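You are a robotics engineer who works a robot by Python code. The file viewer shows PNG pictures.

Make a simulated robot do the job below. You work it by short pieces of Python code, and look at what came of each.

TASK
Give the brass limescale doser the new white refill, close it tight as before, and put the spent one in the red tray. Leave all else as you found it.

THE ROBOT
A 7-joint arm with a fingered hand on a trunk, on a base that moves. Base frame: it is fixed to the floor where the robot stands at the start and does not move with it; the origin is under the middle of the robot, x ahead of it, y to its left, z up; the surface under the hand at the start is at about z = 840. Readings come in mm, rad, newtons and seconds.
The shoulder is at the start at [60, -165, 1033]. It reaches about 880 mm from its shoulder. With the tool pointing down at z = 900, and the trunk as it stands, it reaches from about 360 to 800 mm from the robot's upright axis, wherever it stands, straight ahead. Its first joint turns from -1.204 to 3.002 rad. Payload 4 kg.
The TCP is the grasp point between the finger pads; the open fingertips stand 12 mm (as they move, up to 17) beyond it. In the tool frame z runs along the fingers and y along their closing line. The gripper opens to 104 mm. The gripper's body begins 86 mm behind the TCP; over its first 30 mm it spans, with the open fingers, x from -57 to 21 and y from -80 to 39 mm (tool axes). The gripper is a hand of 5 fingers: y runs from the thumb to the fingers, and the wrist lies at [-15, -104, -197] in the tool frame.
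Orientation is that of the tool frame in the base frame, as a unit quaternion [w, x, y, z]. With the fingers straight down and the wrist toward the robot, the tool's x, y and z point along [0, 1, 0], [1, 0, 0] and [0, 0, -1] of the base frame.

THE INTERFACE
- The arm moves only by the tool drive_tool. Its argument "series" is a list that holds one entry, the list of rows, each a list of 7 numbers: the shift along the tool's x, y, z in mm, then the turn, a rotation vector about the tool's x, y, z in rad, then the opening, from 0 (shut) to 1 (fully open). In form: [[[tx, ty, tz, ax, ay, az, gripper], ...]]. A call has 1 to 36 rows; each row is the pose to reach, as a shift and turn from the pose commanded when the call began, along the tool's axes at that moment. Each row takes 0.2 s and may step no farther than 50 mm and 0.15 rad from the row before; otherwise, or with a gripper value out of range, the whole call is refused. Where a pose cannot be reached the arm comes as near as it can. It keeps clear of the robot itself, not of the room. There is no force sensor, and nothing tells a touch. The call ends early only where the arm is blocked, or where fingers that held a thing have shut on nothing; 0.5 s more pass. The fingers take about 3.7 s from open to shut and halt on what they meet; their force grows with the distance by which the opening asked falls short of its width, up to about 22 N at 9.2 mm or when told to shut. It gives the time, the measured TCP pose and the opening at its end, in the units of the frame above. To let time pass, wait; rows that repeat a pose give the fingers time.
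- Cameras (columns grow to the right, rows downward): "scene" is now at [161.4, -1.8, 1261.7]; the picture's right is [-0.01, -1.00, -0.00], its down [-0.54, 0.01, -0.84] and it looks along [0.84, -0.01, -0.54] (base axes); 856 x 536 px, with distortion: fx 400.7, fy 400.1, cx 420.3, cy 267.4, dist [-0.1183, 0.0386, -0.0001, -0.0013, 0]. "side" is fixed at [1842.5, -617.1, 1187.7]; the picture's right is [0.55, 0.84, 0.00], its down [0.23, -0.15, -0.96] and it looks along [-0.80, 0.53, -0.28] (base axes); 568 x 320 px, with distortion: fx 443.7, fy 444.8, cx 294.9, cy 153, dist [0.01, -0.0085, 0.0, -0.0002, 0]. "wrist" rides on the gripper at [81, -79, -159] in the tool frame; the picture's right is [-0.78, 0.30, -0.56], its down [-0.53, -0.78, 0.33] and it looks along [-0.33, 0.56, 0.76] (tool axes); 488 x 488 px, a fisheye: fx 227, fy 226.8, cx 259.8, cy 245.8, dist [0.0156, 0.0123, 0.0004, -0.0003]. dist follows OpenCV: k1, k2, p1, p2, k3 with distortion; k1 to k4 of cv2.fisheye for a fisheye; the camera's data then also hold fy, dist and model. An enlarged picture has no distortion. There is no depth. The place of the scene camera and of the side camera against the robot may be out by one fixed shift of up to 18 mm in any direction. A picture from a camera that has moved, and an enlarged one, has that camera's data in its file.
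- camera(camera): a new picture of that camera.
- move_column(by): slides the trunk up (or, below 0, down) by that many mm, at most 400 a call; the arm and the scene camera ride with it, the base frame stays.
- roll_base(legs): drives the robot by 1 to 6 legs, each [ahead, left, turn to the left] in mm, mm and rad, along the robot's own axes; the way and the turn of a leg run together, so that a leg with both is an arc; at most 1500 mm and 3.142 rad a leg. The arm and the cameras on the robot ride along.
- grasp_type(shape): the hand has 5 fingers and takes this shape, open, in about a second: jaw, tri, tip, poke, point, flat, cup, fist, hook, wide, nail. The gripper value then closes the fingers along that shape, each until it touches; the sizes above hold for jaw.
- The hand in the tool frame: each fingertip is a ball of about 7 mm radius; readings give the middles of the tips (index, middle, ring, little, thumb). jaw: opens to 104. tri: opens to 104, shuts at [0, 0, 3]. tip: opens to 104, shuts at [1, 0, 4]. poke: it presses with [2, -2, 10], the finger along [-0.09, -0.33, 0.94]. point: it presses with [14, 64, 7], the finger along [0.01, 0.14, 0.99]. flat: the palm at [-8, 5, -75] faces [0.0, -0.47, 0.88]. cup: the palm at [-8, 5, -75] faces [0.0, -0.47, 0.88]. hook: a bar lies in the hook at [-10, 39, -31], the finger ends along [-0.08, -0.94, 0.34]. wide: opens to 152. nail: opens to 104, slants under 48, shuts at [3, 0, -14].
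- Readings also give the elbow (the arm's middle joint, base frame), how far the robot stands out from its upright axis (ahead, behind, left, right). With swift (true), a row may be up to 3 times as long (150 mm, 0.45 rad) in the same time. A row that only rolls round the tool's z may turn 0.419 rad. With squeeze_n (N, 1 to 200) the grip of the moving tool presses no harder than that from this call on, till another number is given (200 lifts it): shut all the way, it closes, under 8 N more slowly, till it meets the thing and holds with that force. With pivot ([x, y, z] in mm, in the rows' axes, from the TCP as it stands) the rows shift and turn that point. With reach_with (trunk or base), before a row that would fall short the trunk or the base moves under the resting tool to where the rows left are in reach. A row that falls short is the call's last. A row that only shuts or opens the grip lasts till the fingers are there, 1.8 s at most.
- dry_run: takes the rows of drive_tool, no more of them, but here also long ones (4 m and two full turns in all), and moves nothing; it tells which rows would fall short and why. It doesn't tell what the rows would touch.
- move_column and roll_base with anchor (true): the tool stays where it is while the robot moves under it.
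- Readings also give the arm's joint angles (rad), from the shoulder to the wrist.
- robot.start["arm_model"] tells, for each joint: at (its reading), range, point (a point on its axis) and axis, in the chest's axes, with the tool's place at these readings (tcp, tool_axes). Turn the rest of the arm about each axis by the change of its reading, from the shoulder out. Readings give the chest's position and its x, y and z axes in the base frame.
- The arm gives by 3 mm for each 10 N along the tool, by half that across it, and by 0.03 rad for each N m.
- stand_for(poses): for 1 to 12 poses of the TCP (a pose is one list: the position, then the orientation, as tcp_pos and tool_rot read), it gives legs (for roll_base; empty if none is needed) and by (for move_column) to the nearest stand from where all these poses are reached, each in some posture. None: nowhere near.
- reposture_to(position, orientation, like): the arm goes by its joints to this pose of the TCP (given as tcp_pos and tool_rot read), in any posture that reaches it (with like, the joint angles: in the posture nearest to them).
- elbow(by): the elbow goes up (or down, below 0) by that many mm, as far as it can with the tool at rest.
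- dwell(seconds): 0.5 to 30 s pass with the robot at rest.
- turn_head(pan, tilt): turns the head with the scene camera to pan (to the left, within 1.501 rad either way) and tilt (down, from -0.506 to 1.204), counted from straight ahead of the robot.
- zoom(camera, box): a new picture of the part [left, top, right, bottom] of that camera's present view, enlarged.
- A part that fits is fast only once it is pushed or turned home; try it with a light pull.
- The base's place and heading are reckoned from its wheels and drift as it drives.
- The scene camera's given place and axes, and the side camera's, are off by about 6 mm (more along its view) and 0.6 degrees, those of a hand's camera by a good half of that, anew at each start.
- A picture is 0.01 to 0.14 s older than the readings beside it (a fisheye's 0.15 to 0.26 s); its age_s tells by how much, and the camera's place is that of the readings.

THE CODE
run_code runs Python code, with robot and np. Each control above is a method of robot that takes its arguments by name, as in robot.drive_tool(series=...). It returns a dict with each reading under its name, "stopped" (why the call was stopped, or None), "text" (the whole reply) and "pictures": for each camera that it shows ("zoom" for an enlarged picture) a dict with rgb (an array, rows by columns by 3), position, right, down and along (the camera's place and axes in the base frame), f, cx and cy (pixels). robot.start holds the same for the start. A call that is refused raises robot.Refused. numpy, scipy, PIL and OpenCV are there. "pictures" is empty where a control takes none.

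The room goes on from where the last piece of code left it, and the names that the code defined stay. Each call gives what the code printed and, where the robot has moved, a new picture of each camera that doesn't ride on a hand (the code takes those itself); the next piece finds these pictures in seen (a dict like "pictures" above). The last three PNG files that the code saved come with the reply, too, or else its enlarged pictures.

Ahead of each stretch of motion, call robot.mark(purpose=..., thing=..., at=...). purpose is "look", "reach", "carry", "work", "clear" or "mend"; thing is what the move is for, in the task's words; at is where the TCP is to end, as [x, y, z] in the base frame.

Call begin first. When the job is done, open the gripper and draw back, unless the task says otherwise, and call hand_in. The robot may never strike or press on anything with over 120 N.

Request:
begin()

```text
The code runs in /workdir/runs/start0.
time_s: 0.0
tcp_pos: [319.2, 165.5, 1162.6]
tool_rot: [-0.002, 0.707, 0.707, 0.001]
width: 103.8
shape: jaw
fingertips: [[6.9, 58.6, 3.3], [-10.4, 58.9, 3.7], [-29.1, 59.3, 0.1], [-43.1, 56.6, -19.1], [0.1, -59.7, 2.6]]
joint angles: [2.407, 0.026, -1.255, 1.642, 1.792, -1.871, 1.682]
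elbow: [285.6, -154.4, 1290.2]
trunk travel left (down, up): [-528.0, 382.0]
robot x, y, heading: [-1.0, -5.3, 0.0]
stands out: [396.0, 240.0, 240.0, 240.0]
chest position: [2.2, 1.3, 1031.8]
chest axes: [[1.0, 0.0, -0.0018], [0.0, 1.0, 0.0005], [0.0018, -0.0005, 1.0]]
head pan, tilt: [-0.01, 0.572]
at 0 s; pictures: scene, side
```

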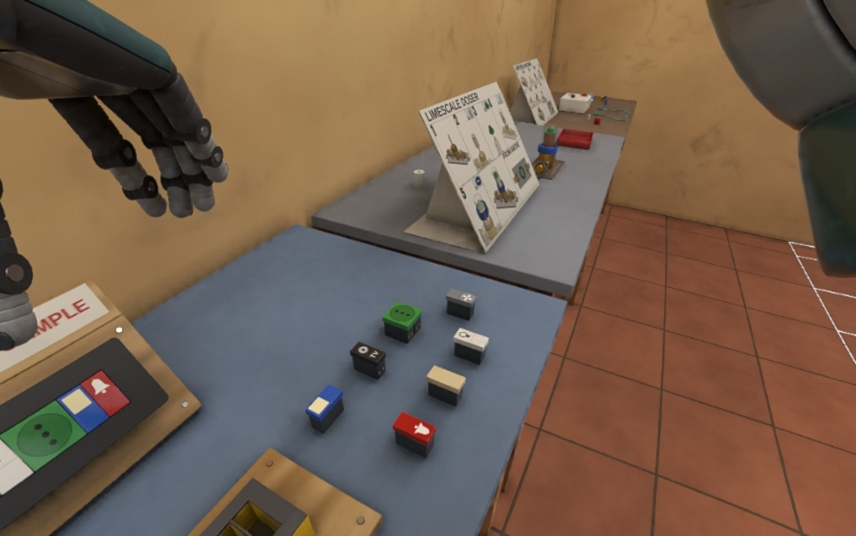

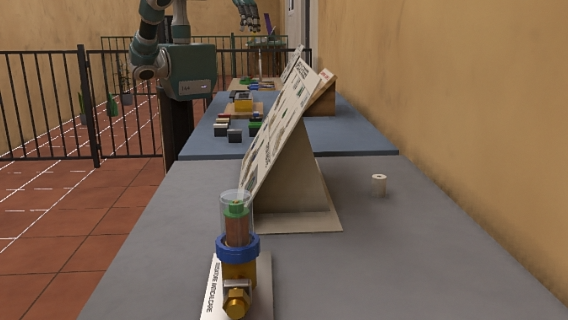

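```python
print(robot.start.keys())
print(robot.start['arm_model'])
r=robot.zoom(camera='scene',box=[400,60,640,260])
r=robot.zoom(camera='side',box=[180,170,320,320])
r=robot.zoom(camera='scene',box=[510,100,610,190])
print({k:v for k,v in r['pictures']['zoom'].items() if k!='rgb'}, r['pictures']['zoom']['rgb'].shape)
```

```text
dict_keys(['stopped', 'text', 'time_s', 'tcp_pos', 'tool_rot', 'width', 'shape', 'fingertips', 'joint angles', 'elbow', 'trunk travel left (down, up)', 'robot x, y, heading', 'stands out', 'chest position', 'chest axes', 'head pan, tilt', 'pictures', 'arm_model'])
{'at': [2.40611, 0.02548, -1.25419, 1.6427, 1.79193, -1.87029, 1.68215], 'range': [[-1.15192, 2.96706], [-0.40143, 2.56563], [-2.56563, 2.56563], [0.03491, 2.51327], [-2.86234, 2.86234], [-2.00713, 2.00713], [-3.00197, 3.00197]], 'point': [[58.2, -94.4, 0.1], [58.2, -164.4, 0.1], [126.5, -167.0, 75.8], [281.5, -154.0, 257.1], [267.6, -55.9, 289.8], [210.5, 150.7, 327.2], [243.7, 150.8, 283.4]], 'axis': [[0.0, -1.0, 0.0005], [0.7427, -0.0004, -0.6696], [0.6694, -0.025, 0.7425], [-0.7111, -0.311, 0.6306], [-0.2627, 0.9494, 0.172], [0.7922, 0.1105, 0.6002], [0.6038, 0.0007, -0.7971]], 'slides': [False, False, False, False, False, False, False], 'tcp': [315.4, 165.9, 130.3], 'tool_axes': [[0.0001, 1.0, 0.0009], [1.0, -0.0001, 0.0025], [0.0025, 0.0009, -1.0]]}
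{'position': array([ 161.4,   -1.8, 1261.7]), 'right': array([-1.030e-02, -9.999e-01, -5.000e-04]), 'down': array([-0.5431,  0.006 , -0.8396]), 'along': array([ 0.8396, -0.0083, -0.5432]), 'f': 2208.9, 'cx': -370.8, 'cy': 968.2, 'age_s': 0.086} (537, 856, 3)
at 0 s; pictures: 002_zoom.png, 003_zoom.png, 004_zoom.png
```

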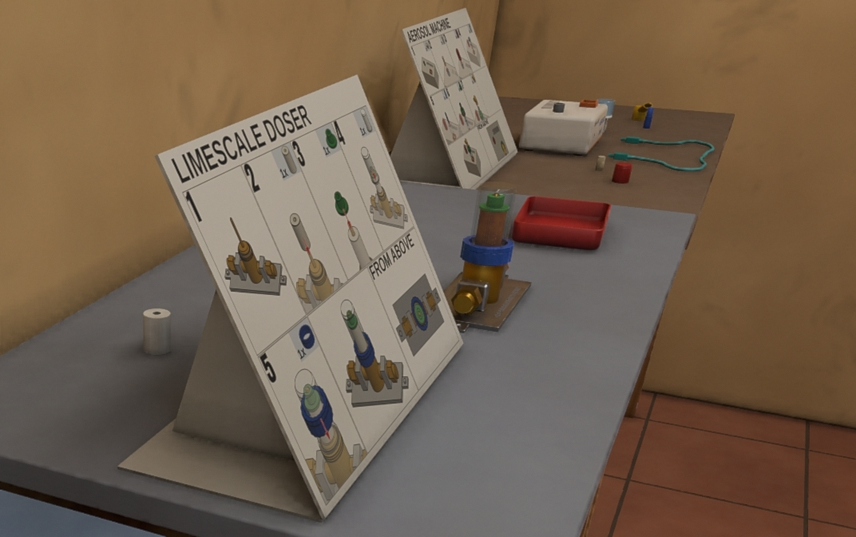

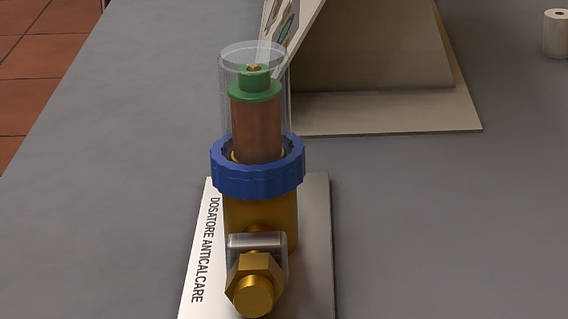

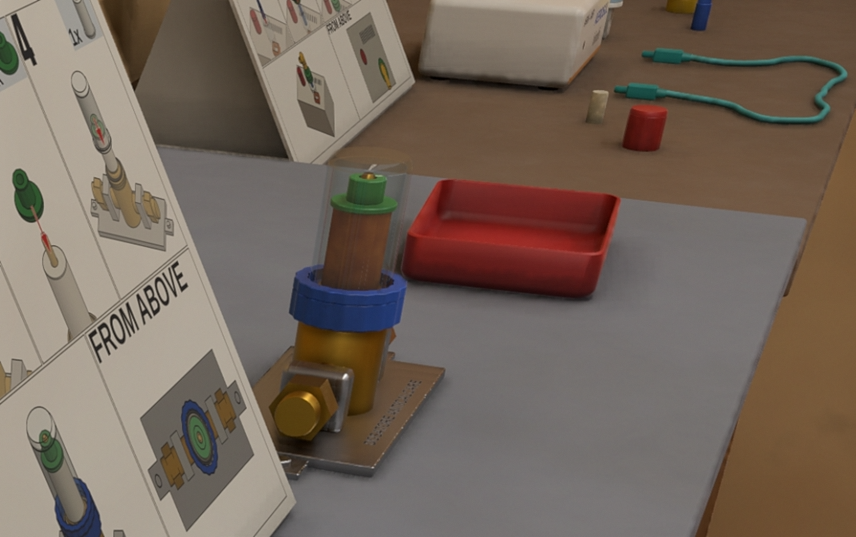

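```python
import cv2
from PIL import Image
r=robot.zoom(camera='scene',box=[410,75,550,165]); 
r=robot.zoom(camera='scene',box=[430,160,560,255]);
r=robot.zoom(camera='side',box=[205,180,275,300]);
print(robot.start['pictures']['side'].keys())
```

```text
dict_keys(['position', 'right', 'down', 'along', 'f', 'cx', 'cy', 'fy', 'dist', 'model', 'age_s', 'rgb'])
at 0 s; pictures: 005_zoom.png, 006_zoom.png, 007_zoom.png
```

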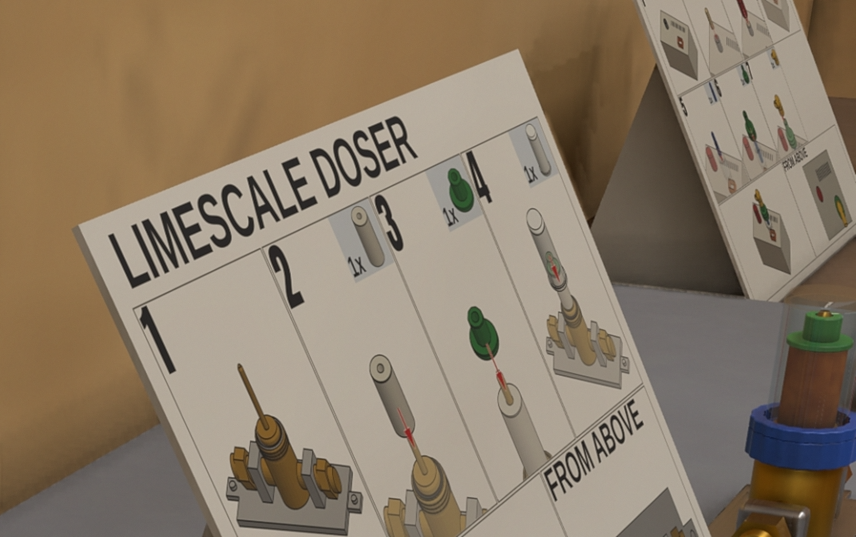

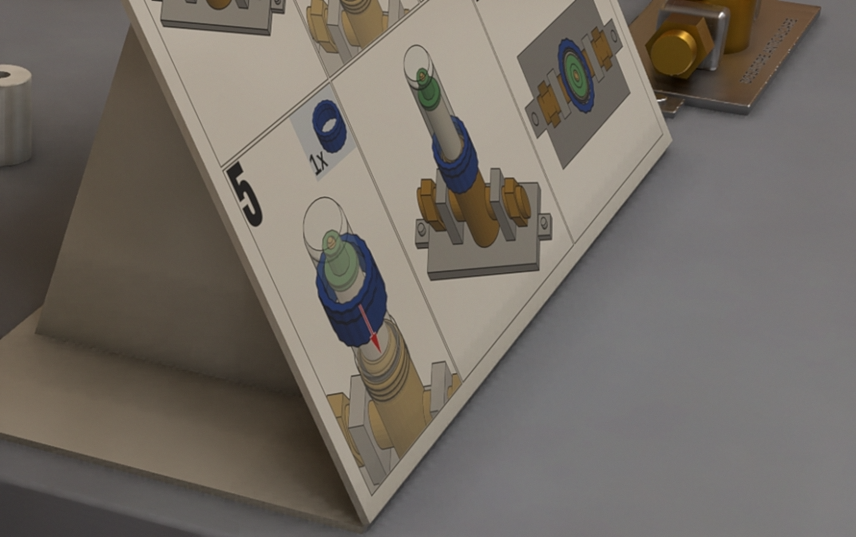

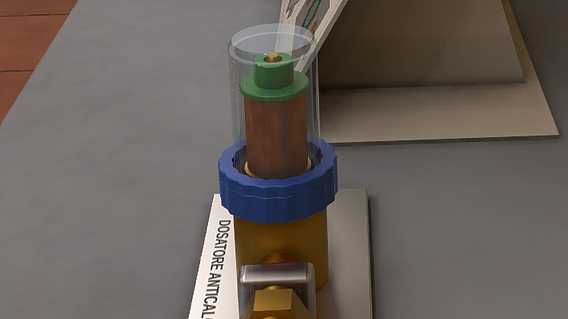

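```python
from scipy.spatial.transform import Rotation as Rot
np.set_printoptions(precision=3,suppress=True,linewidth=160)
def ray(p,u,v):
    fy=p.get('fy',p['f'])
    K=np.array([[p['f'],0,p['cx']],[0,fy,p['cy']],[0,0,1.]])
    pt=np.array([[[u,v]]],float)
    if p.get('dist') is not None:
        if 'fish' in str(p.get('model')):
            n=cv2.fisheye.undistortPoints(pt,K,np.array(p['dist'],float)[:4])[0,0]
        else:
            n=cv2.undistortPointsIter(pt,K,np.array(p['dist'],float),None,None,(3,100,1e-9))[0,0]
    else: n=[(u-p['cx'])/p['f'],(v-p['cy'])/fy]
    d=n[0]*np.array(p['right'])+n[1]*np.array(p['down'])+np.array(p['along'])
    return np.array(p['position'],float),d/np.linalg.norm(d)
def onz(p,u,v,z):
    o,d=ray(p,u,v); return o+d*(z-o[2])/d[2]
def tri(*rs):
    A=np.zeros((3,3));b=np.zeros(3)
    for o,d in rs:
        M=np.eye(3)-np.outer(d,d);A+=M;b+=M@o
    x=np.linalg.solve(A,b)
    return x,[round(float(np.linalg.norm(np.cross(x-o,d))),2) for o,d in rs]
def proj(p,X):
    X=np.atleast_2d(np.array(X,float))-np.array(p['position'])
    C=np.stack([X@np.array(p['right']),X@np.array(p['down']),X@np.array(p['along'])],1)
    K=np.array([[p['f'],0,p['cx']],[0,p.get('fy',p['f']),p['cy']],[0,0,1.]])
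    if p.get('dist') is not None:
        if 'fish' in str(p.get('model')):
            return cv2.fisheye.projectPoints(C[None],np.zeros(3),np.zeros(3),K,np.array(p['dist'],float)[:4])[0][0]
        return cv2.projectPoints(C,np.zeros(3),np.zeros(3),K,np.array(p['dist'],float))[0][:,0]
    return (C/C[:,2:]@K.T)[:,:2]
S=robot.start['pictures']['scene'];D=robot.start['pictures']['side']
print('rod top',tri(ray(S,551,128),ray(D,236,204)))
print('refill top',tri(ray(S,419,171),ray(D,379,177)))
print('refill bot',tri(ray(S,419,186),ray(D,379,194)))
print('table corner far-left',tri(ray(S,312,216),ray(D,399,155)))
print('table corner front',tri(ray(S,574,286),ray(D,175,161)))
for n,uv in dict(c1=(574,286),c2=(625,137),c3=(312,216),b1=(567,300),b2=(480,535),tray=(575,141),cardbl=(486,251),cardbr=(539,185),cardback=(405,231)).items(): print(n,onz(S,*uv,840))
for n,uv in dict(c1=(175,161),c2=(78,319),c3=(399,155),c4=(567,305)).items(): print(n,onz(D,*uv,840))
```

```text
rod top (array([1380.453, -406.201,  975.792]), [4.67, 4.67])
refill top (array([1224.47 ,   -9.096,  889.975]), [0.17, 0.17])
refill bot (array([1221.981,   -6.888,  849.561]), [2.96, 2.96])
table corner far-left (array([1032.501,  249.676,  847.08 ]), [0.36, 0.36])
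table corner front (array([ 741.265, -279.476,  844.753]), [7.31, 7.31])
c1 [ 747.006 -290.3    840.   ]
c2 [1828.834 -892.667  840.   ]
c3 [1048.086  254.348  840.   ]
b1 [ 705.336 -263.587  840.   ]
b2 [330.308 -61.923 840.   ]
tray [1741.888 -639.441  840.   ]
cardbl [ 874.472 -145.331  840.   ]
cardbr [1251.26  -358.228  840.   ]
cardback [965.06   24.728 840.   ]
c1 [ 732.326 -269.125  840.   ]
c2 [1305.521 -583.919  840.   ]
c3 [1016.291  266.734  840.   ]
c4 [1619.53   -52.304  840.   ]
at 0 s; pictures: none, as the robot has not moved
```

```python
z1=robot.zoom(camera='side',box=[220,30,420,240])['pictures']['zoom']
z2=robot.zoom(camera='scene',box=[390,70,570,260])['pictures']['zoom']
z3=robot.zoom(camera='side',box=[90,0,290,200])['pictures']['zoom']
```

```text
at 0 s; pictures: 008_zoom.png, 009_zoom.png, 010_zoom.png
```

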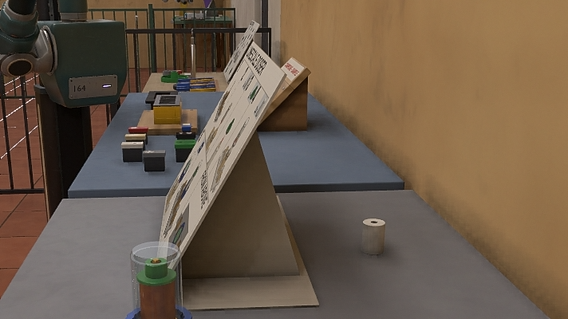

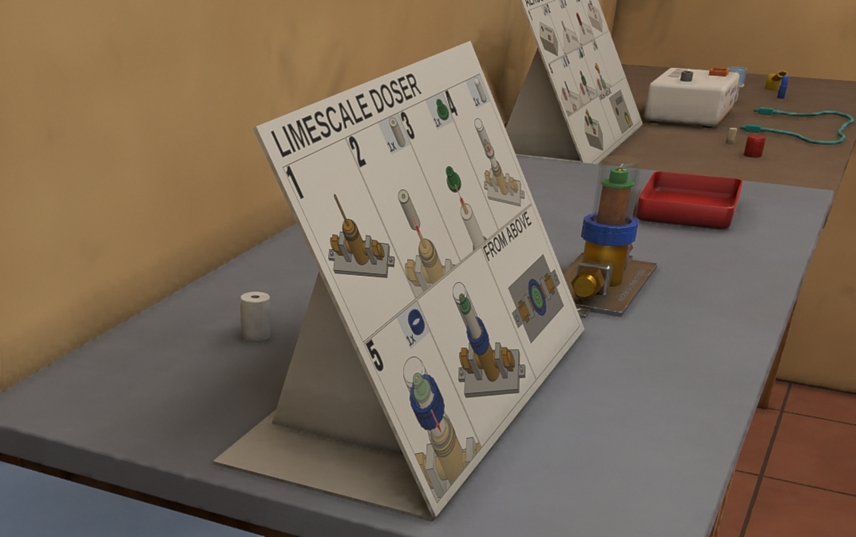

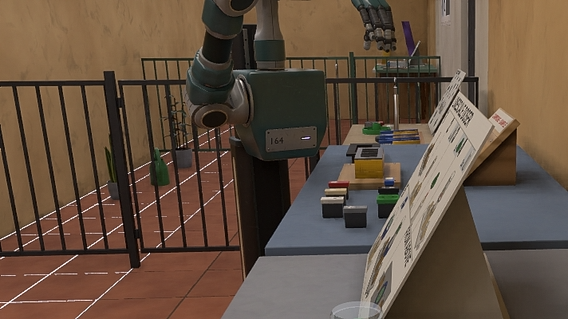

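```python
th=np.radians(-29); E=np.array([np.cos(th),np.sin(th),0]); N=np.array([-np.sin(th),np.cos(th),0]); Z=np.array([0,0,1.])
def en(x): x=np.array(x); return np.array([x@E,x@N,x[2]])
for n,a,b in [('TL',(252,42),(256,126)),('TR',(279,69),(471,41)),('refill',(373,222),(255,297)),('rod',(156,260),(620,168))]:
    x,e=tri(ray(z1,*a),ray(z2,*b)); print(n,x,e,en(x))
for n,b in [('BL',(435,516)),('BR',(583,330)),('foot',(214,461)),('tray1',(640,218)),('tray2',(730,227)),('plate',(622,316)),('plate2',(657,267)),('tc',(832,190))]:
    print(n,en(onz(z2,*b,846)))
print(en(onz(z1,318,305,846)),en(onz(z1,298,274,846)))
AM=robot.start['arm_model']
q_at=np.array(AM['at']); QR=np.array(AM['range']); JP=np.array(AM['point']); JA=np.array(AM['axis']); JA/=np.linalg.norm(JA,axis=1)[:,None]
T0=np.array(AM['tcp']); R0=np.array(AM['tool_axes']).T
def rod(a,t):
    K=np.array([[0,-a[2],a[1]],[a[2],0,-a[0]],[-a[1],a[0],0]]); return np.eye(3)+np.sin(t)*K+(1-np.cos(t))*K@K
def fk(q):
    R=np.eye(3);t=np.zeros(3);P=[];A=[]
    for i in range(7):
        P.append(R@JP[i]+t);A.append(R@JA[i])
        Ri=rod(JA[i],q[i]-q_at[i]); t=t+R@(JP[i]-Ri@JP[i]); R=R@Ri
    return R@T0+t,R@R0,np.array(P),np.array(A)
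def ik(p,R,q0,it=60,marg=0.05):
    q=np.array(q0,float)
    lo=QR[:,0]+marg;hi=QR[:,1]-marg
    for k in range(it):
        x,Rx,P,A=fk(q)
        e=np.r_[(p-x)/300,Rot.from_matrix(R@Rx.T).as_rotvec()]
        if np.linalg.norm(e)<1e-3: return q,True
        J=np.vstack([np.cross(A,x-P).T/300,A.T])
        w=np.ones(7)
        for _ in range(3):
            Jw=J*w
            dq=w*(Jw.T@np.linalg.solve(Jw@Jw.T+1e-3*np.eye(6),e))
            bad=((q<=lo+1e-6)&(dq<0))|((q>=hi-1e-6)&(dq>0))
            if not bad.any():break
            w[bad]=0
        s=np.abs(dq).max()
        if s>0.3:dq*=0.3/s
        q=np.clip(q+dq,lo,hi)
    return q,False
def Rdown(a):
    # tool y (thumb->fingers) points along azimuth a
    y=np.array([np.cos(a),np.sin(a),0]);z=np.array([0,0,-1.]);return np.stack([np.cross(y,z),y,z],1)
print(Rdown(0),fk(q_at)[0])
```

```text
TL [ 930.51    -8.147 1109.239] [0.98, 0.98] [ 817.793  443.995 1109.239]
TR [1292.869 -217.091 1113.693] [1.65, 1.65] [1236.017  436.923 1113.693]
refill [1220.879   -8.164  889.759] [0.84, 0.84] [1071.763  584.754  889.759]
rod [1378.441 -404.744  978.549] [4.37, 4.37] [1401.836  314.285  978.549]
BL [819.419 292.454 846.   ]
BR [1253.741  291.248  846.   ]
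foot [816.6   483.646 846.   ]
tray1 [1710.934  328.827  846.   ]
tray2 [1724.134  213.201  846.   ]
plate [1315.015  264.596  846.   ]
plate2 [1504.174  265.142  846.   ]
tc [1999.147  108.748  846.   ]
[1222.127  485.844  846.   ] [1134.314  476.083  846.   ]
[[-0.  1.  0.]
 [ 1.  0.  0.]
 [ 0.  0. -1.]] [315.4 165.9 130.3]
at 0 s; pictures: none, as the robot has not moved
```

```python
import time
def sweep(p,q0=q_at,a0=0):
    q,ok=ik(p,Rdown(a0),q0,200)
    if not ok: return None
    res={0:q}
    for s in (1,-1):
        qq=q
        for k in range(1,25):
            qq,ok=ik(p,Rdown(a0+s*k*np.radians(15)),qq)
            if not ok:break
            res[s*k*15]=qq
    return res
t=time.time()
for dz in (-100,-250,-400):
  for x in (350,450,550):
    out=[]
    for y in (-350,-200,-50,100):
        r=sweep(np.array([x,y,dz]))
        out.append(None if r is None else (y,min(r),max(r)))
    print(dz,x,out)
print(time.time()-t)
```

```text
-100 350 [(-350, -135, 150), None, None, (100, -105, 255)]
-100 450 [(-350, -135, 150), (-200, -120, 210), (-50, -120, 225), (100, -105, 225)]
-100 550 [(-350, -135, 120), (-200, -135, 165), (-50, -135, 180), (100, -90, 150)]
-250 350 [(-350, -15, 210), None, None, (100, -60, 360)]
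-250 450 [(-350, -120, 195), (-200, -90, 225), (-50, -75, 240), (100, -90, 240)]
-250 550 [(-350, -150, 165), (-200, -135, 195), (-50, -120, 210), (100, -105, 165)]
-400 350 [(-350, -120, 210), (-200, -75, 255), (-50, -60, 270), (100, -45, 360)]
-400 450 [(-350, -135, 180), (-200, -105, 225), (-50, -75, 240), (100, -75, 360)]
-400 550 [(-350, -150, 135), (-200, -120, 180), (-50, -105, 360), (100, -90, 135)]
1.4595246315002441
at 0 s; pictures: none, as the robot has not moved
```

```python
def q2R(q): return Rot.from_quat([q[1],q[2],q[3],q[0]]).as_matrix()
def R2q(R):
    q=Rot.from_matrix(R).as_quat(); return [float(q[3]),float(q[0]),float(q[1]),float(q[2])]
st=robot.start
Pc=np.array(st['tcp_pos'],float); Rc=q2R(st['tool_rot'])
def row(p,R,g):
    return [float(v) for v in np.r_[Rc.T@(np.array(p)-Pc),Rot.from_matrix(Rc.T@R).as_rotvec(),g]]
rows=[row([450,-200,650],Rdown(np.radians(a)),1) for a in (0,-45,0,45,90,135,170)]
r=robot.dry_run(series=[rows]); print(r)
def W(e,n,z): return e*E+n*N+z*Z
hN=th+np.pi/2
poses=[list(W(1402,314,930))+R2q(Rdown(hN+np.radians(a))) for a in (0,90,170)]+[list(W(1072,585,875))+R2q(Rdown(hN+np.radians(70)))]+[list(W(1790,270,880))+R2q(Rdown(hN))]
r=robot.stand_for(poses=[[float(v) for v in p] for p in poses]); print(r)
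```

```text
{'stopped': None, 'text': 'every row is in reach\nfingertips at the last pose, as now bent (base frame): [[392.0, -198.0, 648.0], [394.0, -181.0, 647.0], [396.0, -164.0, 651.0], [401.0, -149.0, 670.0], [508.0, -212.0, 649.0]]', 'every row is in reach': '', 'fingertips at the last pose, as now bent (base frame)': [[392.0, -198.0, 648.0], [394.0, -181.0, 647.0], [396.0, -164.0, 651.0], [401.0, -149.0, 670.0], [508.0, -212.0, 649.0]], 'pictures': {}}
{'stopped': None, 'text': 'legs: [[975.0, -525.0, 0.0], [0.0, 0.0, 0.524]]\nby: 0.0', 'legs': [[975.0, -525.0, 0.0], [0.0, 0.0, 0.524]], 'by': 0.0, 'pictures': {}}
at 0 s; pictures: scene, side
```

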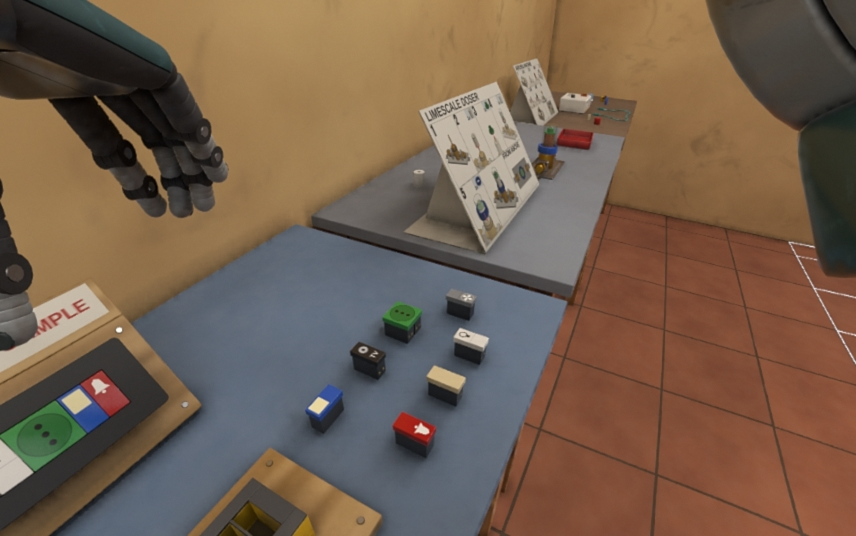

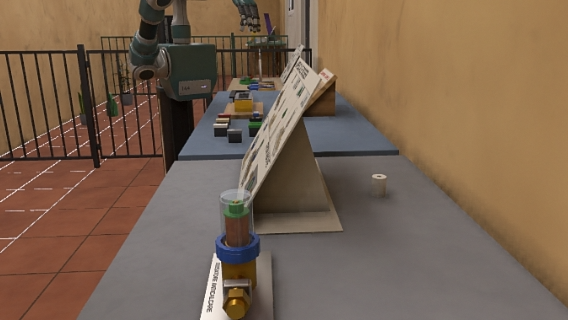

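```python
def Rz(a): return rod(np.array([0,0,1.]),a)
qmid=QR.mean(1); qspan=(QR[:,1]-QR[:,0])/2
def ikc(p,R,q0,n=12):
    q,ok=ik(p,R,q0,150)
    if not ok: return q,False
    for k in range(n):
        x,Rx,P,A=fk(q); J=np.vstack([np.cross(A,x-P).T/300,A.T])
        nv=np.linalg.svd(J)[2][-1]
        g=((q-qmid)/qspan)**5/qspan
        s=np.clip(-3*nv@g,-0.12,0.12)
        if abs(s)<0.01:break
        q2,ok2=ik(p,R,q+s*nv,20)
        if ok2:q=q2
        else:break
    return q,True
def margin(q): return float(np.min(np.minimum(q-QR[:,0],QR[:,1]-q)))
cardpts=np.array([W(e,292+148*s,846+266*s) for e in np.linspace(815,1250,30) for s in np.linspace(0,1,15)])
def evalstand(e0,n0,ph,dz,verbose=False):
    C=W(e0,n0,1032+dz);RB=Rz(hN+np.radians(ph))
    def go(P,a,q):
        q,ok=ikc(RB.T@(P-C),RB.T@Rdown(hN+np.radians(a)),q)
        x,Rx,PP,A=fk(q); PW=PP@RB.T+C
        seg=np.vstack([np.linspace(PW[1],PW[3],8),np.linspace(PW[3],PW[5],12),PW[6]])
        cl=np.min(np.linalg.norm(seg[:,None]-cardpts[None],axis=2))
        if verbose: print(en(P),a,ok,q,'m',round(margin(q),2),'cl',round(cl),'elb',en(PW[3]).round(),'wr',en(PW[5]).round())
        return q,(margin(q) if ok else -1),cl
    q=q_at;ms=[]
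    for a in (30,0,30,60,90,120,150,180):
        q,m,cl=go(W(1402,314,930),a,q);ms.append(m)
        if a==60:q60=q
    _,mt,_=go(W(1780,270,880),0,q60)
    qq,m1,c1=go(W(1350,590,950),80,q60)
    _,mr,cr=go(W(1072,585,875),80,qq)
    return round(min(ms),2),round(mt,2),round(mr,2),round(cr)
t=time.time()
for ph in (0,20,40):
  for dz in (100,250,370):
    for n0 in (-140,-70):
      print(ph,dz,n0,[(e0,evalstand(e0,n0,ph,dz)) for e0 in (1200,1300,1400)])
print(time.time()-t)
```

```text
0 100 -140 [(1200, (0.13, 0.77, -1, 10)), (1300, (0.17, 0.61, -1, 22)), (1400, (0.22, 0.34, -1, 97))]
0 100 -70 [(1200, (-1, 0.59, 0.46, 37)), (1300, (-1, 0.47, -1, 12)), (1400, (0.06, 0.18, -1, 53))]
0 250 -140 [(1200, (0.28, 0.52, -1, 6)), (1300, (0.31, 0.79, -1, 15)), (1400, (0.33, 0.53, -1, 78))]
0 250 -70 [(1200, (0.11, 0.5, 0.27, 13)), (1300, (0.1, 0.66, -1, 18)), (1400, (0.2, 0.39, -1, 98))]
0 370 -140 [(1200, (0.37, 1.0, -1, 12)), (1300, (0.39, 1.09, -1, 15)), (1400, (0.38, 0.83, -1, 50))]
0 370 -70 [(1200, (0.39, 0.67, -1, 16)), (1300, (0.39, 0.66, -1, 10)), (1400, (0.47, 0.69, -1, 75))]
20 100 -140 [(1200, (-1, 0.31, 0.67, 20)), (1300, (-1, 0.27, -1, 12)), (1400, (0.08, 0.27, -1, 31))]
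20 100 -70 [(1200, (-1, 0.27, -1, 56)), (1300, (-1, 0.08, 0.75, 74)), (1400, (-1, 0.09, 0.38, 56))]
20 250 -140 [(1200, (0.08, 0.74, -1, 38)), (1300, (0.14, 0.54, -1, 13)), (1400, (0.22, 0.49, -1, 14))]
20 250 -70 [(1200, (-1, 0.51, -1, 67)), (1300, (-1, 0.37, 0.59, 39)), (1400, (-1, 0.38, -1, 33))]
20 370 -140 [(1200, (0.45, -1, -1, 12)), (1300, (0.42, -1, -1, 12)), (1400, (0.48, 0.38, -1, 10))]
20 370 -70 [(1200, (0.3, -1, 0.41, 36)), (1300, (0.27, -1, -1, 30)), (1400, (0.33, 0.25, -1, 20))]
40 100 -140 [(1200, (-1, -1, 0.85, 45)), (1300, (-1, 0.38, -1, 44)), (1400, (-1, 0.2, 0.4, 38))]
40 100 -70 [(1200, (-1, -1, 0.99, 78)), (1300, (-1, -1, -1, 74)), (1400, (-1, 0.27, 0.89, 93))]
40 250 -140 [(1200, (0.13, 0.14, 0.81, 21)), (1300, (-1, 0.21, -1, 69)), (1400, (0.06, 0.18, -1, 8))]
40 250 -70 [(1200, (-1, 0.06, 0.59, 59)), (1300, (-1, 0.05, 0.47, 65)), (1400, (-1, 0.11, -1, 84))]
40 370 -140 [(1200, (-1, 0.07, -1, 140)), (1300, (-1, -1, -1, 23)), (1400, (0.35, -1, -1, 3))]
40 370 -70 [(1200, (-1, -1, -1, 163)), (1300, (-1, -1, 0.64, 54)), (1400, (0.23, -1, -1, 39))]
6.741337060928345
at 0 s; pictures: none, as the robot has not moved
```

```python
rng=np.random.default_rng(0)
def selfmotion(p,R,q0):
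    q,ok=ik(p,R,q0,100)
    if not ok: return []
    out=[q]
    for s in (1,-1):
        qq=q;pv=None
        for k in range(25):
            x,Rx,P,A=fk(qq); J=np.vstack([np.cross(A,x-P).T/300,A.T]); nv=np.linalg.svd(J)[2][-1]
            if pv is None: nv=nv*s*np.sign(nv[np.argmax(abs(nv))])
            elif nv@pv<0: nv=-nv
            pv=nv
            qn=qq+0.2*nv
            if margin(qn)<0.05:break
            qq,ok=ik(p,R,qn,10)
            if not ok:break
            out.append(qq)
    return out
def refill_eval(e0,n0,ph,dz,a,verbose=False):
    C=W(e0,n0,1032+dz);RB=Rz(hN+np.radians(ph))
    P=RB.T@(W(1072,585,878)-C);R=RB.T@Rdown(hN+np.radians(a))
    if np.linalg.norm(P+R@np.array([-15,-104,-197])-JP[1])>650: return None
    res=[]
    for q in selfmotion(P,R,np.array([1.8,0.3,-1.0,1.0,1.5,-1.0,1.5])):
        x,Rx,PP,A=fk(q); PW=PP@RB.T+C
        seg=np.vstack([np.linspace(PW[1],PW[3],8),np.linspace(PW[3],PW[5],12),PW[6]])
        cl=np.min(np.linalg.norm(seg[:,None]-cardpts[None],axis=2))
        res.append((round(cl),round(margin(q),2)))
        if verbose: print(q,res[-1],en(PW[3]).round(),en(PW[5]).round())
    return (min(res),max(res)) if res else None
for a in (90,105):
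 for ph in (0,30,60):
  for dz in (100,250,370):
    for n0 in (-100,-30):
      o=[(e0,refill_eval(e0,n0,ph,dz,a)) for e0 in (1100,1200,1300,1400,1500)]
      o=[x for x in o if x[1]]
      if o: print(a,ph,dz,n0,o)
```

```text
90 0 100 -30 [(1100, ((6, 0.25), (52, 0.74))), (1200, ((10, 0.12), (64, 0.53))), (1300, ((40, 0.07), (56, 0.22)))]
90 0 250 -30 [(1100, ((6, 0.11), (62, 0.07))), (1200, ((8, 0.07), (53, 0.15)))]
90 30 100 -100 [(1100, ((5, 0.28), (42, 0.75))), (1200, ((3, 0.16), (62, 0.81))), (1300, ((6, 0.12), (67, 0.82)))]
90 30 100 -30 [(1100, ((23, 0.07), (77, 0.75))), (1200, ((19, 0.07), (100, 0.83))), (1300, ((7, 0.16), (110, 0.79))), (1400, ((2, 0.07), (106, 0.76)))]
90 30 250 -100 [(1100, ((1, 0.35), (64, 0.1))), (1200, ((7, 0.3), (64, 0.06))), (1300, ((8, 0.32), (47, 0.11)))]
90 30 250 -30 [(1100, ((6, 0.09), (98, 0.05))), (1200, ((7, 0.29), (103, 0.15))), (1300, ((4, 0.31), (103, 0.06))), (1400, ((7, 0.06), (86, 0.35)))]
90 30 370 -30 [(1100, ((4, 0.53), (98, 0.12))), (1200, ((6, 0.73), (99, 0.14))), (1300, ((13, 0.37), (90, 0.09)))]
90 60 100 -100 [(1100, ((25, 0.54), (48, 0.08))), (1200, ((56, 0.43), (61, 0.15))), (1300, ((4, 0.09), (88, 0.79))), (1400, ((4, 0.26), (94, 0.86))), (1500, ((3, 0.45), (80, 0.6)))]
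90 60 100 -30 [(1100, ((36, 0.06), (75, 0.08))), (1200, ((88, 0.59), (97, 0.09))), (1300, ((23, 0.06), (119, 0.7))), (1400, ((3, 0.11), (128, 0.77))), (1500, ((6, 0.25), (124, 1.02)))]
90 60 250 -100 [(1100, ((76, 0.09), (78, 0.07))), (1200, ((4, 0.29), (85, 0.08))), (1300, ((6, 0.38), (89, 0.06))), (1400, ((2, 0.56), (80, 0.15)))]
90 60 250 -30 [(1100, ((68, 0.07), (105, 0.05))), (1200, ((10, 0.15), (107, 0.1))), (1300, ((2, 0.35), (122, 0.08))), (1400, ((5, 0.32), (122, 0.16))), (1500, ((7, 0.35), (108, 0.56)))]
90 60 370 -100 [(1100, ((7, 0.42), (81, 0.06))), (1200, ((6, 0.74), (84, 0.13))), (1300, ((12, 0.59), (79, 0.17)))]
90 60 370 -30 [(1100, ((3, 0.79), (111, 0.05))), (1200, ((6, 0.36), (118, 0.07))), (1300, ((3, 0.61), (120, 0.15))), (1400, ((4, 0.58), (112, 0.14)))]
105 0 100 -30 [(1100, ((7, 0.06), (42, 0.62))), (1200, ((4, 0.14), (51, 0.42)))]
105 0 250 -30 [(1100, ((2, 0.37), (56, 0.14)))]
105 30 100 -100 [(1100, ((8, 0.13), (34, 0.6))), (1200, ((3, 0.08), (54, 0.62))), (1300, ((6, 0.26), (49, 0.53)))]
105 30 100 -30 [(1100, ((35, 0.14), (79, 0.55))), (1200, ((48, 0.12), (103, 0.72))), (1300, ((12, 0.07), (112, 0.7))), (1400, ((9, 0.08), (101, 0.7)))]
105 30 250 -100 [(1100, ((3, 0.48), (65, 0.2))), (1200, ((3, 0.53), (56, 0.1)))]
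105 30 250 -30 [(1100, ((4, 0.18), (103, 0.13))), (1200, ((6, 0.15), (110, 0.05))), (1300, ((6, 0.13), (103, 0.08)))]
105 30 370 -30 [(1100, ((10, 0.58), (107, 0.12))), (1200, ((14, 0.58), (103, 0.09)))]
105 60 100 -100 [(1100, ((22, 0.5), (51, 0.09))), (1200, ((7, 0.06), (66, 0.57))), (1300, ((5, 0.07), (86, 0.71))), (1400, ((2, 0.18), (89, 0.76)))]
105 60 100 -30 [(1100, ((50, 0.16), (82, 0.09))), (1200, ((95, 0.48), (102, 0.07))), (1300, ((66, 0.12), (126, 0.69))), (1400, ((30, 0.06), (135, 0.73))), (1500, ((7, 0.31), (127, 0.89)))]
105 60 250 -100 [(1100, ((5, 0.55), (84, 0.06))), (1200, ((2, 0.14), (89, 0.07))), (1300, ((6, 0.28), (87, 0.11))), (1400, ((8, 0.49), (66, 0.18)))]
105 60 250 -30 [(1100, ((96, 0.13), (117, 0.07))), (1200, ((4, 0.25), (121, 0.14))), (1300, ((1, 0.13), (132, 0.11))), (1400, ((7, 0.31), (128, 0.13))), (1500, ((5, 0.49), (105, 0.26)))]
105 60 370 -100 [(1100, ((25, 0.45), (85, 0.09))), (1200, ((27, 0.5), (84, 0.15)))]
105 60 370 -30 [(1100, ((4, 0.16), (125, 0.05))), (1200, ((4, 0.43), (129, 0.11))), (1300, ((6, 0.62), (127, 0.16))), (1400, ((23, 0.58), (112, 0.07)))]
at 0 s; pictures: none, as the robot has not moved
```

```python
for ph in (0,15):
  for dz in (50,120,200):
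    for n0 in (-240,-200,-160):
      print(ph,dz,n0,[(e0,evalstand(e0,n0,ph,dz)[:2]) for e0 in (1250,1330,1400,1470)])
evalstand(1340,-200,0,130,True)
```

```text
0 50 -240 [(1250, (0.05, 1.03)), (1330, (0.05, 0.79)), (1400, (0.05, 0.61)), (1470, (-1, 0.48))]
0 50 -200 [(1250, (0.05, 0.9)), (1330, (0.05, 0.67)), (1400, (0.06, 0.49)), (1470, (0.04, 0.35))]
0 50 -160 [(1250, (0.08, 0.78)), (1330, (0.12, 0.56)), (1400, (0.13, 0.38)), (1470, (0.13, 0.23))]
0 120 -240 [(1250, (0.04, 1.05)), (1330, (0.05, 0.81)), (1400, (0.04, 0.64)), (1470, (0.05, 0.51))]
0 120 -200 [(1250, (0.11, 0.92)), (1330, (0.13, 0.69)), (1400, (0.13, 0.52)), (1470, (0.11, 0.38))]
0 120 -160 [(1250, (0.16, 0.81)), (1330, (0.19, 0.58)), (1400, (0.21, 0.4)), (1470, (0.2, 0.26))]
0 200 -240 [(1250, (0.12, 1.15)), (1330, (0.12, 0.9)), (1400, (0.1, 0.73)), (1470, (0.04, 0.6))]
0 200 -200 [(1250, (0.19, 1.02)), (1330, (0.2, 0.78)), (1400, (0.2, 0.6)), (1470, (0.17, 0.47))]
0 200 -160 [(1250, (0.24, 0.9)), (1330, (0.26, 0.67)), (1400, (0.27, 0.49)), (1470, (0.26, 0.36))]
15 50 -240 [(1250, (0.05, 0.64)), (1330, (0.05, 0.62)), (1400, (0.05, 0.54)), (1470, (0.04, 0.39))]
15 50 -200 [(1250, (0.04, 0.53)), (1330, (0.09, 0.5)), (1400, (0.12, 0.42)), (1470, (0.12, 0.27))]
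15 50 -160 [(1250, (0.06, 0.42)), (1330, (0.12, 0.39)), (1400, (0.18, 0.32)), (1470, (0.19, 0.16))]
15 120 -240 [(1250, (0.08, 0.69)), (1330, (0.12, 0.66)), (1400, (0.13, 0.56)), (1470, (0.12, 0.42))]
15 120 -200 [(1250, (0.12, 0.58)), (1330, (0.17, 0.55)), (1400, (0.2, 0.45)), (1470, (0.2, 0.3))]
15 120 -160 [(1250, (0.1, 0.47)), (1330, (0.12, 0.45)), (1400, (0.19, 0.35)), (1470, (0.27, 0.19))]
15 200 -240 [(1250, (0.17, 0.76)), (1330, (0.2, 0.76)), (1400, (0.2, 0.65)), (1470, (0.19, 0.51))]
15 200 -200 [(1250, (0.22, 0.69)), (1330, (0.25, 0.68)), (1400, (0.27, 0.54)), (1470, (0.27, 0.39))]
15 200 -160 [(1250, (0.16, 0.59)), (1330, (0.18, 0.6)), (1400, (0.25, 0.45)), (1470, (0.33, 0.29))]
[1402.  314.  930.] 30 True [ 1.321  0.873 -1.386  2.053  1.02  -1.127  0.717] m 0.46 cl 247 elb [1752.   86. 1109.] wr [1467.  231. 1127.]
[1402.  314.  930.] 0 True [ 1.473  0.759 -1.574  2.099  0.841 -1.413  1.402] m 0.41 cl 230 elb [1724.  117. 1137.] wr [1417.  210. 1127.]
[1402.  314.  930.] 30 True [ 1.317  0.872 -1.381  2.053  1.019 -1.13   0.715] m 0.46 cl 247 elb [1752.   85. 1108.] wr [1467.  231. 1127.]
[1402.  314.  930.] 60 True [ 1.245  0.874 -1.264  1.895  1.44  -1.042 -0.079] m 0.62 cl 250 elb [1753.   81. 1094.] wr [1500.  275. 1127.]
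[1402.  314.  930.] 90 True [ 1.251  0.78  -1.229  1.673  1.799 -1.226 -0.779] m 0.78 cl 238 elb [1730.  102. 1089.] wr [1506.  329. 1127.]
[1402.  314.  930.] 120 True [ 1.35   0.643 -1.332  1.441  2.009 -1.489 -1.325] m 0.52 cl 213 elb [1693.  136. 1105.] wr [1485.  379. 1127.]
[1402.  314.  930.] 150 True [ 1.501  0.492 -1.562  1.252  2.144 -1.708 -1.826] m 0.3 cl 179 elb [1647.  167. 1141.] wr [1441.  412. 1127.]
[1402.  314.  930.] 180 True [ 1.62   0.346 -1.779  1.164  2.162 -1.863 -2.304] m 0.14 cl 140 elb [1601.  184. 1175.] wr [1387.  418. 1127.]
[1780.  270.  880.] 0 True [ 0.834  1.628 -1.128  1.842  1.305 -0.659  0.362] m 0.67 cl 572 elb [1845. -137. 1170.] wr [1795.  166. 1077.]
[1350.  590.  950.] 80 False [ 1.52  -0.028 -1.245  0.095  1.88  -1.343 -1.354] m 0.06 cl 194 elb [1476.  197. 1152.] wr [1457.  517. 1140.]
[1072.  585.  875.] 80 False [ 1.354 -0.351 -1.284  0.095  1.794 -1.006 -1.115] m 0.05 cl 22 elb [1369.  165. 1101.] wr [1250.  456. 1040.]
at 0 s; pictures: none, as the robot has not moved
```

```python
def legto(st,x,y,h):
    x0,y0,h0=st['robot x, y, heading']; dh=h-h0
    d=Rz(-h0-dh/2)@np.array([x-x0,y-y0,0])
    k=1 if abs(dh)<1e-6 else (dh/2)/np.sin(dh/2)
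    return [float(d[0]*k),float(d[1]*k),float(dh)]
A0=W(1360,-190,0)
leg=legto(st,A0[0],A0[1],hN);print(leg)
robot.mark(purpose='reach',thing='limescale doser',at=[float(v) for v in A0+Rz(hN)@np.array([320,170,1343])])
r=robot.roll_base(legs=[leg]);print(r['text'])
if not r['stopped']:
    r=robot.move_column(by=180)
    r=robot.turn_head(pan=-0.1,tilt=0.9);print(r['text'])
st=r
```

```text
[555.9828528272526, -1325.92905781238, 1.064650843716541]
time_s: 7.6
tcp_pos: [1115.0, -482.9, 1162.5]
tool_rot: [-0.001, 0.252, 0.968, -0.001]
width: 103.8
shape: jaw
fingertips: [[6.9, 58.6, 3.3], [-10.4, 58.9, 3.7], [-29.1, 59.3, 0.1], [-43.1, 56.6, -19.1], [0.1, -59.7, 2.6]]
joint angles: [2.407, 0.026, -1.253, 1.644, 1.792, -1.871, 1.682]
elbow: [1373.3, -671.7, 1288.2]
trunk travel left (down, up): [-528.0, 382.0]
robot x, y, heading: [1104.9, -842.2, 1.06]
stands out: [395.0, 240.0, 240.0, 240.0]
chest position: [1104.7, -839.8, 1032.2]
chest axes: [[0.4902, 0.8716, -0.0016], [-0.8716, 0.4902, 0.0002], [0.001, 0.0013, 1.0]]
head pan, tilt: [-0.01, 0.572]
cut short: leg 1
time_s: 11.6
tcp_pos: [1116.4, -483.1, 1341.4]
tool_rot: [-0.002, 0.255, 0.967, 0.0]
width: 103.8
shape: jaw
fingertips: [[6.9, 58.6, 3.3], [-10.4, 58.9, 3.7], [-29.1, 59.3, 0.1], [-43.1, 56.6, -19.1], [0.1, -59.7, 2.6]]
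joint angles: [2.403, 0.024, -1.251, 1.644, 1.792, -1.873, 1.686]
elbow: [1374.1, -666.7, 1468.7]
trunk travel left (down, up): [-708.0, 202.0]
robot x, y, heading: [1105.0, -842.2, 1.06]
stands out: [395.0, 240.0, 240.0, 240.0]
chest position: [1104.2, -840.2, 1213.4]
chest axes: [[0.4902, 0.8716, -0.0017], [-0.8716, 0.4902, 0.0005], [0.0013, 0.0013, 1.0]]
head pan, tilt: [-0.099, 0.901]
at 12 s; pictures: scene, side
```

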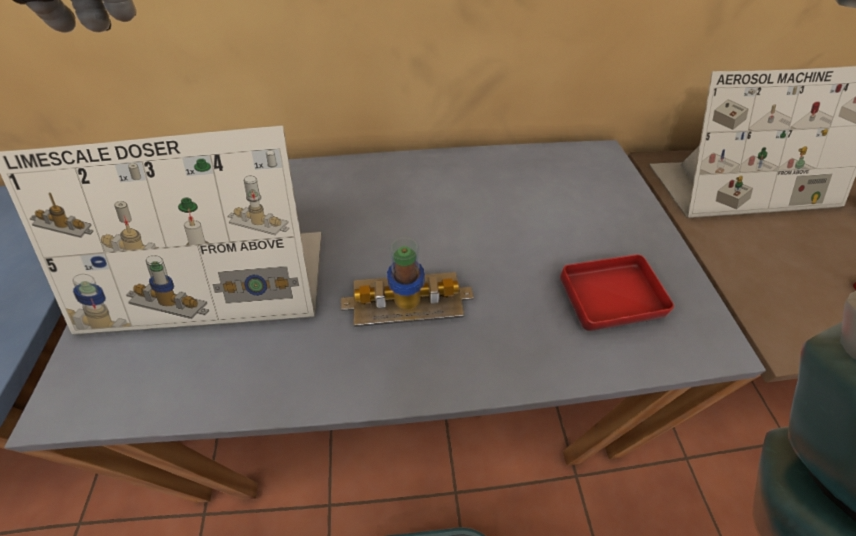

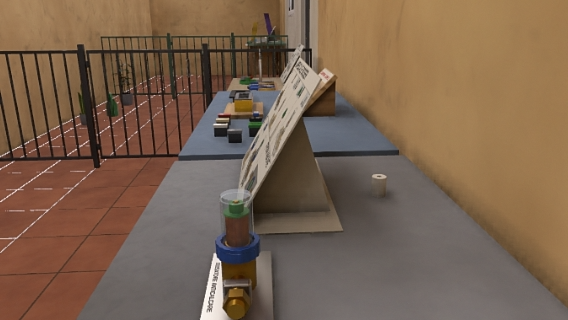

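```python
def zoom(cam,box): return robot.zoom(camera=cam,box=[int(round(v)) for v in box])['pictures']['zoom']
def info(p): return {k:v for k,v in p.items() if k!='rgb'}
def save(p,name,s=1,crop=None):
    im=p['rgb'] if isinstance(p,dict) else p
    if crop: im=im[crop[1]:crop[3],crop[0]:crop[2]]
    if s!=1: im=cv2.resize(im,None,fx=s,fy=s,interpolation=cv2.INTER_CUBIC)
    Image.fromarray(im).save(name)
SA=seen['scene'];DA=seen['side']
print(info(SA),info(DA))
zc=zoom('scene',[0,120,330,340]);save(zc,'card.png',1.5)
zs0=zoom('scene',[340,232,472,314]);save(zs0,'zs0.png',2)
zd0=zoom('side',[157,183,317,273]);save(zd0,'zd0.png',3)
print(info(zs0),info(zd0))
```

```text
{'position': array([1180.8, -721.8, 1409. ]), 'right': array([ 0.818, -0.575, -0.   ]), 'down': array([-0.451, -0.642, -0.62 ]), 'along': array([ 0.356,  0.507, -0.785]), 'f': 400.7, 'cx': 420.3, 'cy': 267.4, 'fy': 400.1, 'dist': array([-0.118,  0.039, -0.   , -0.001,  0.   ]), 'model': 'radial', 'age_s': 0.108} {'position': array([1842.5, -617.2, 1187.7]), 'right': array([0.547, 0.837, 0.   ]), 'down': array([ 0.234, -0.153, -0.96 ]), 'along': array([-0.804,  0.526, -0.279]), 'f': 443.7, 'cx': 294.9, 'cy': 153.0, 'fy': 444.8, 'dist': array([ 0.01 , -0.009,  0.   , -0.   ,  0.   ]), 'model': 'radial', 'age_s': 0.082}
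{'position': array([1180.8, -721.8, 1409. ]), 'right': array([ 0.818, -0.575, -0.   ]), 'down': array([-0.451, -0.642, -0.62 ]), 'along': array([ 0.356,  0.507, -0.785]), 'f': 2585.3, 'cx': 520.9, 'cy': 231.5, 'age_s': 0.108} {'position': array([1842.5, -617.2, 1187.7]), 'right': array([0.547, 0.837, 0.   ]), 'down': array([ 0.234, -0.153, -0.96 ]), 'along': array([-0.804,  0.526, -0.279]), 'f': 1577.0, 'cx': 489.4, 'cy': -106.4, 'age_s': 0.082}
at 12 s; pictures: card.png, zs0.png, zd0.png
```

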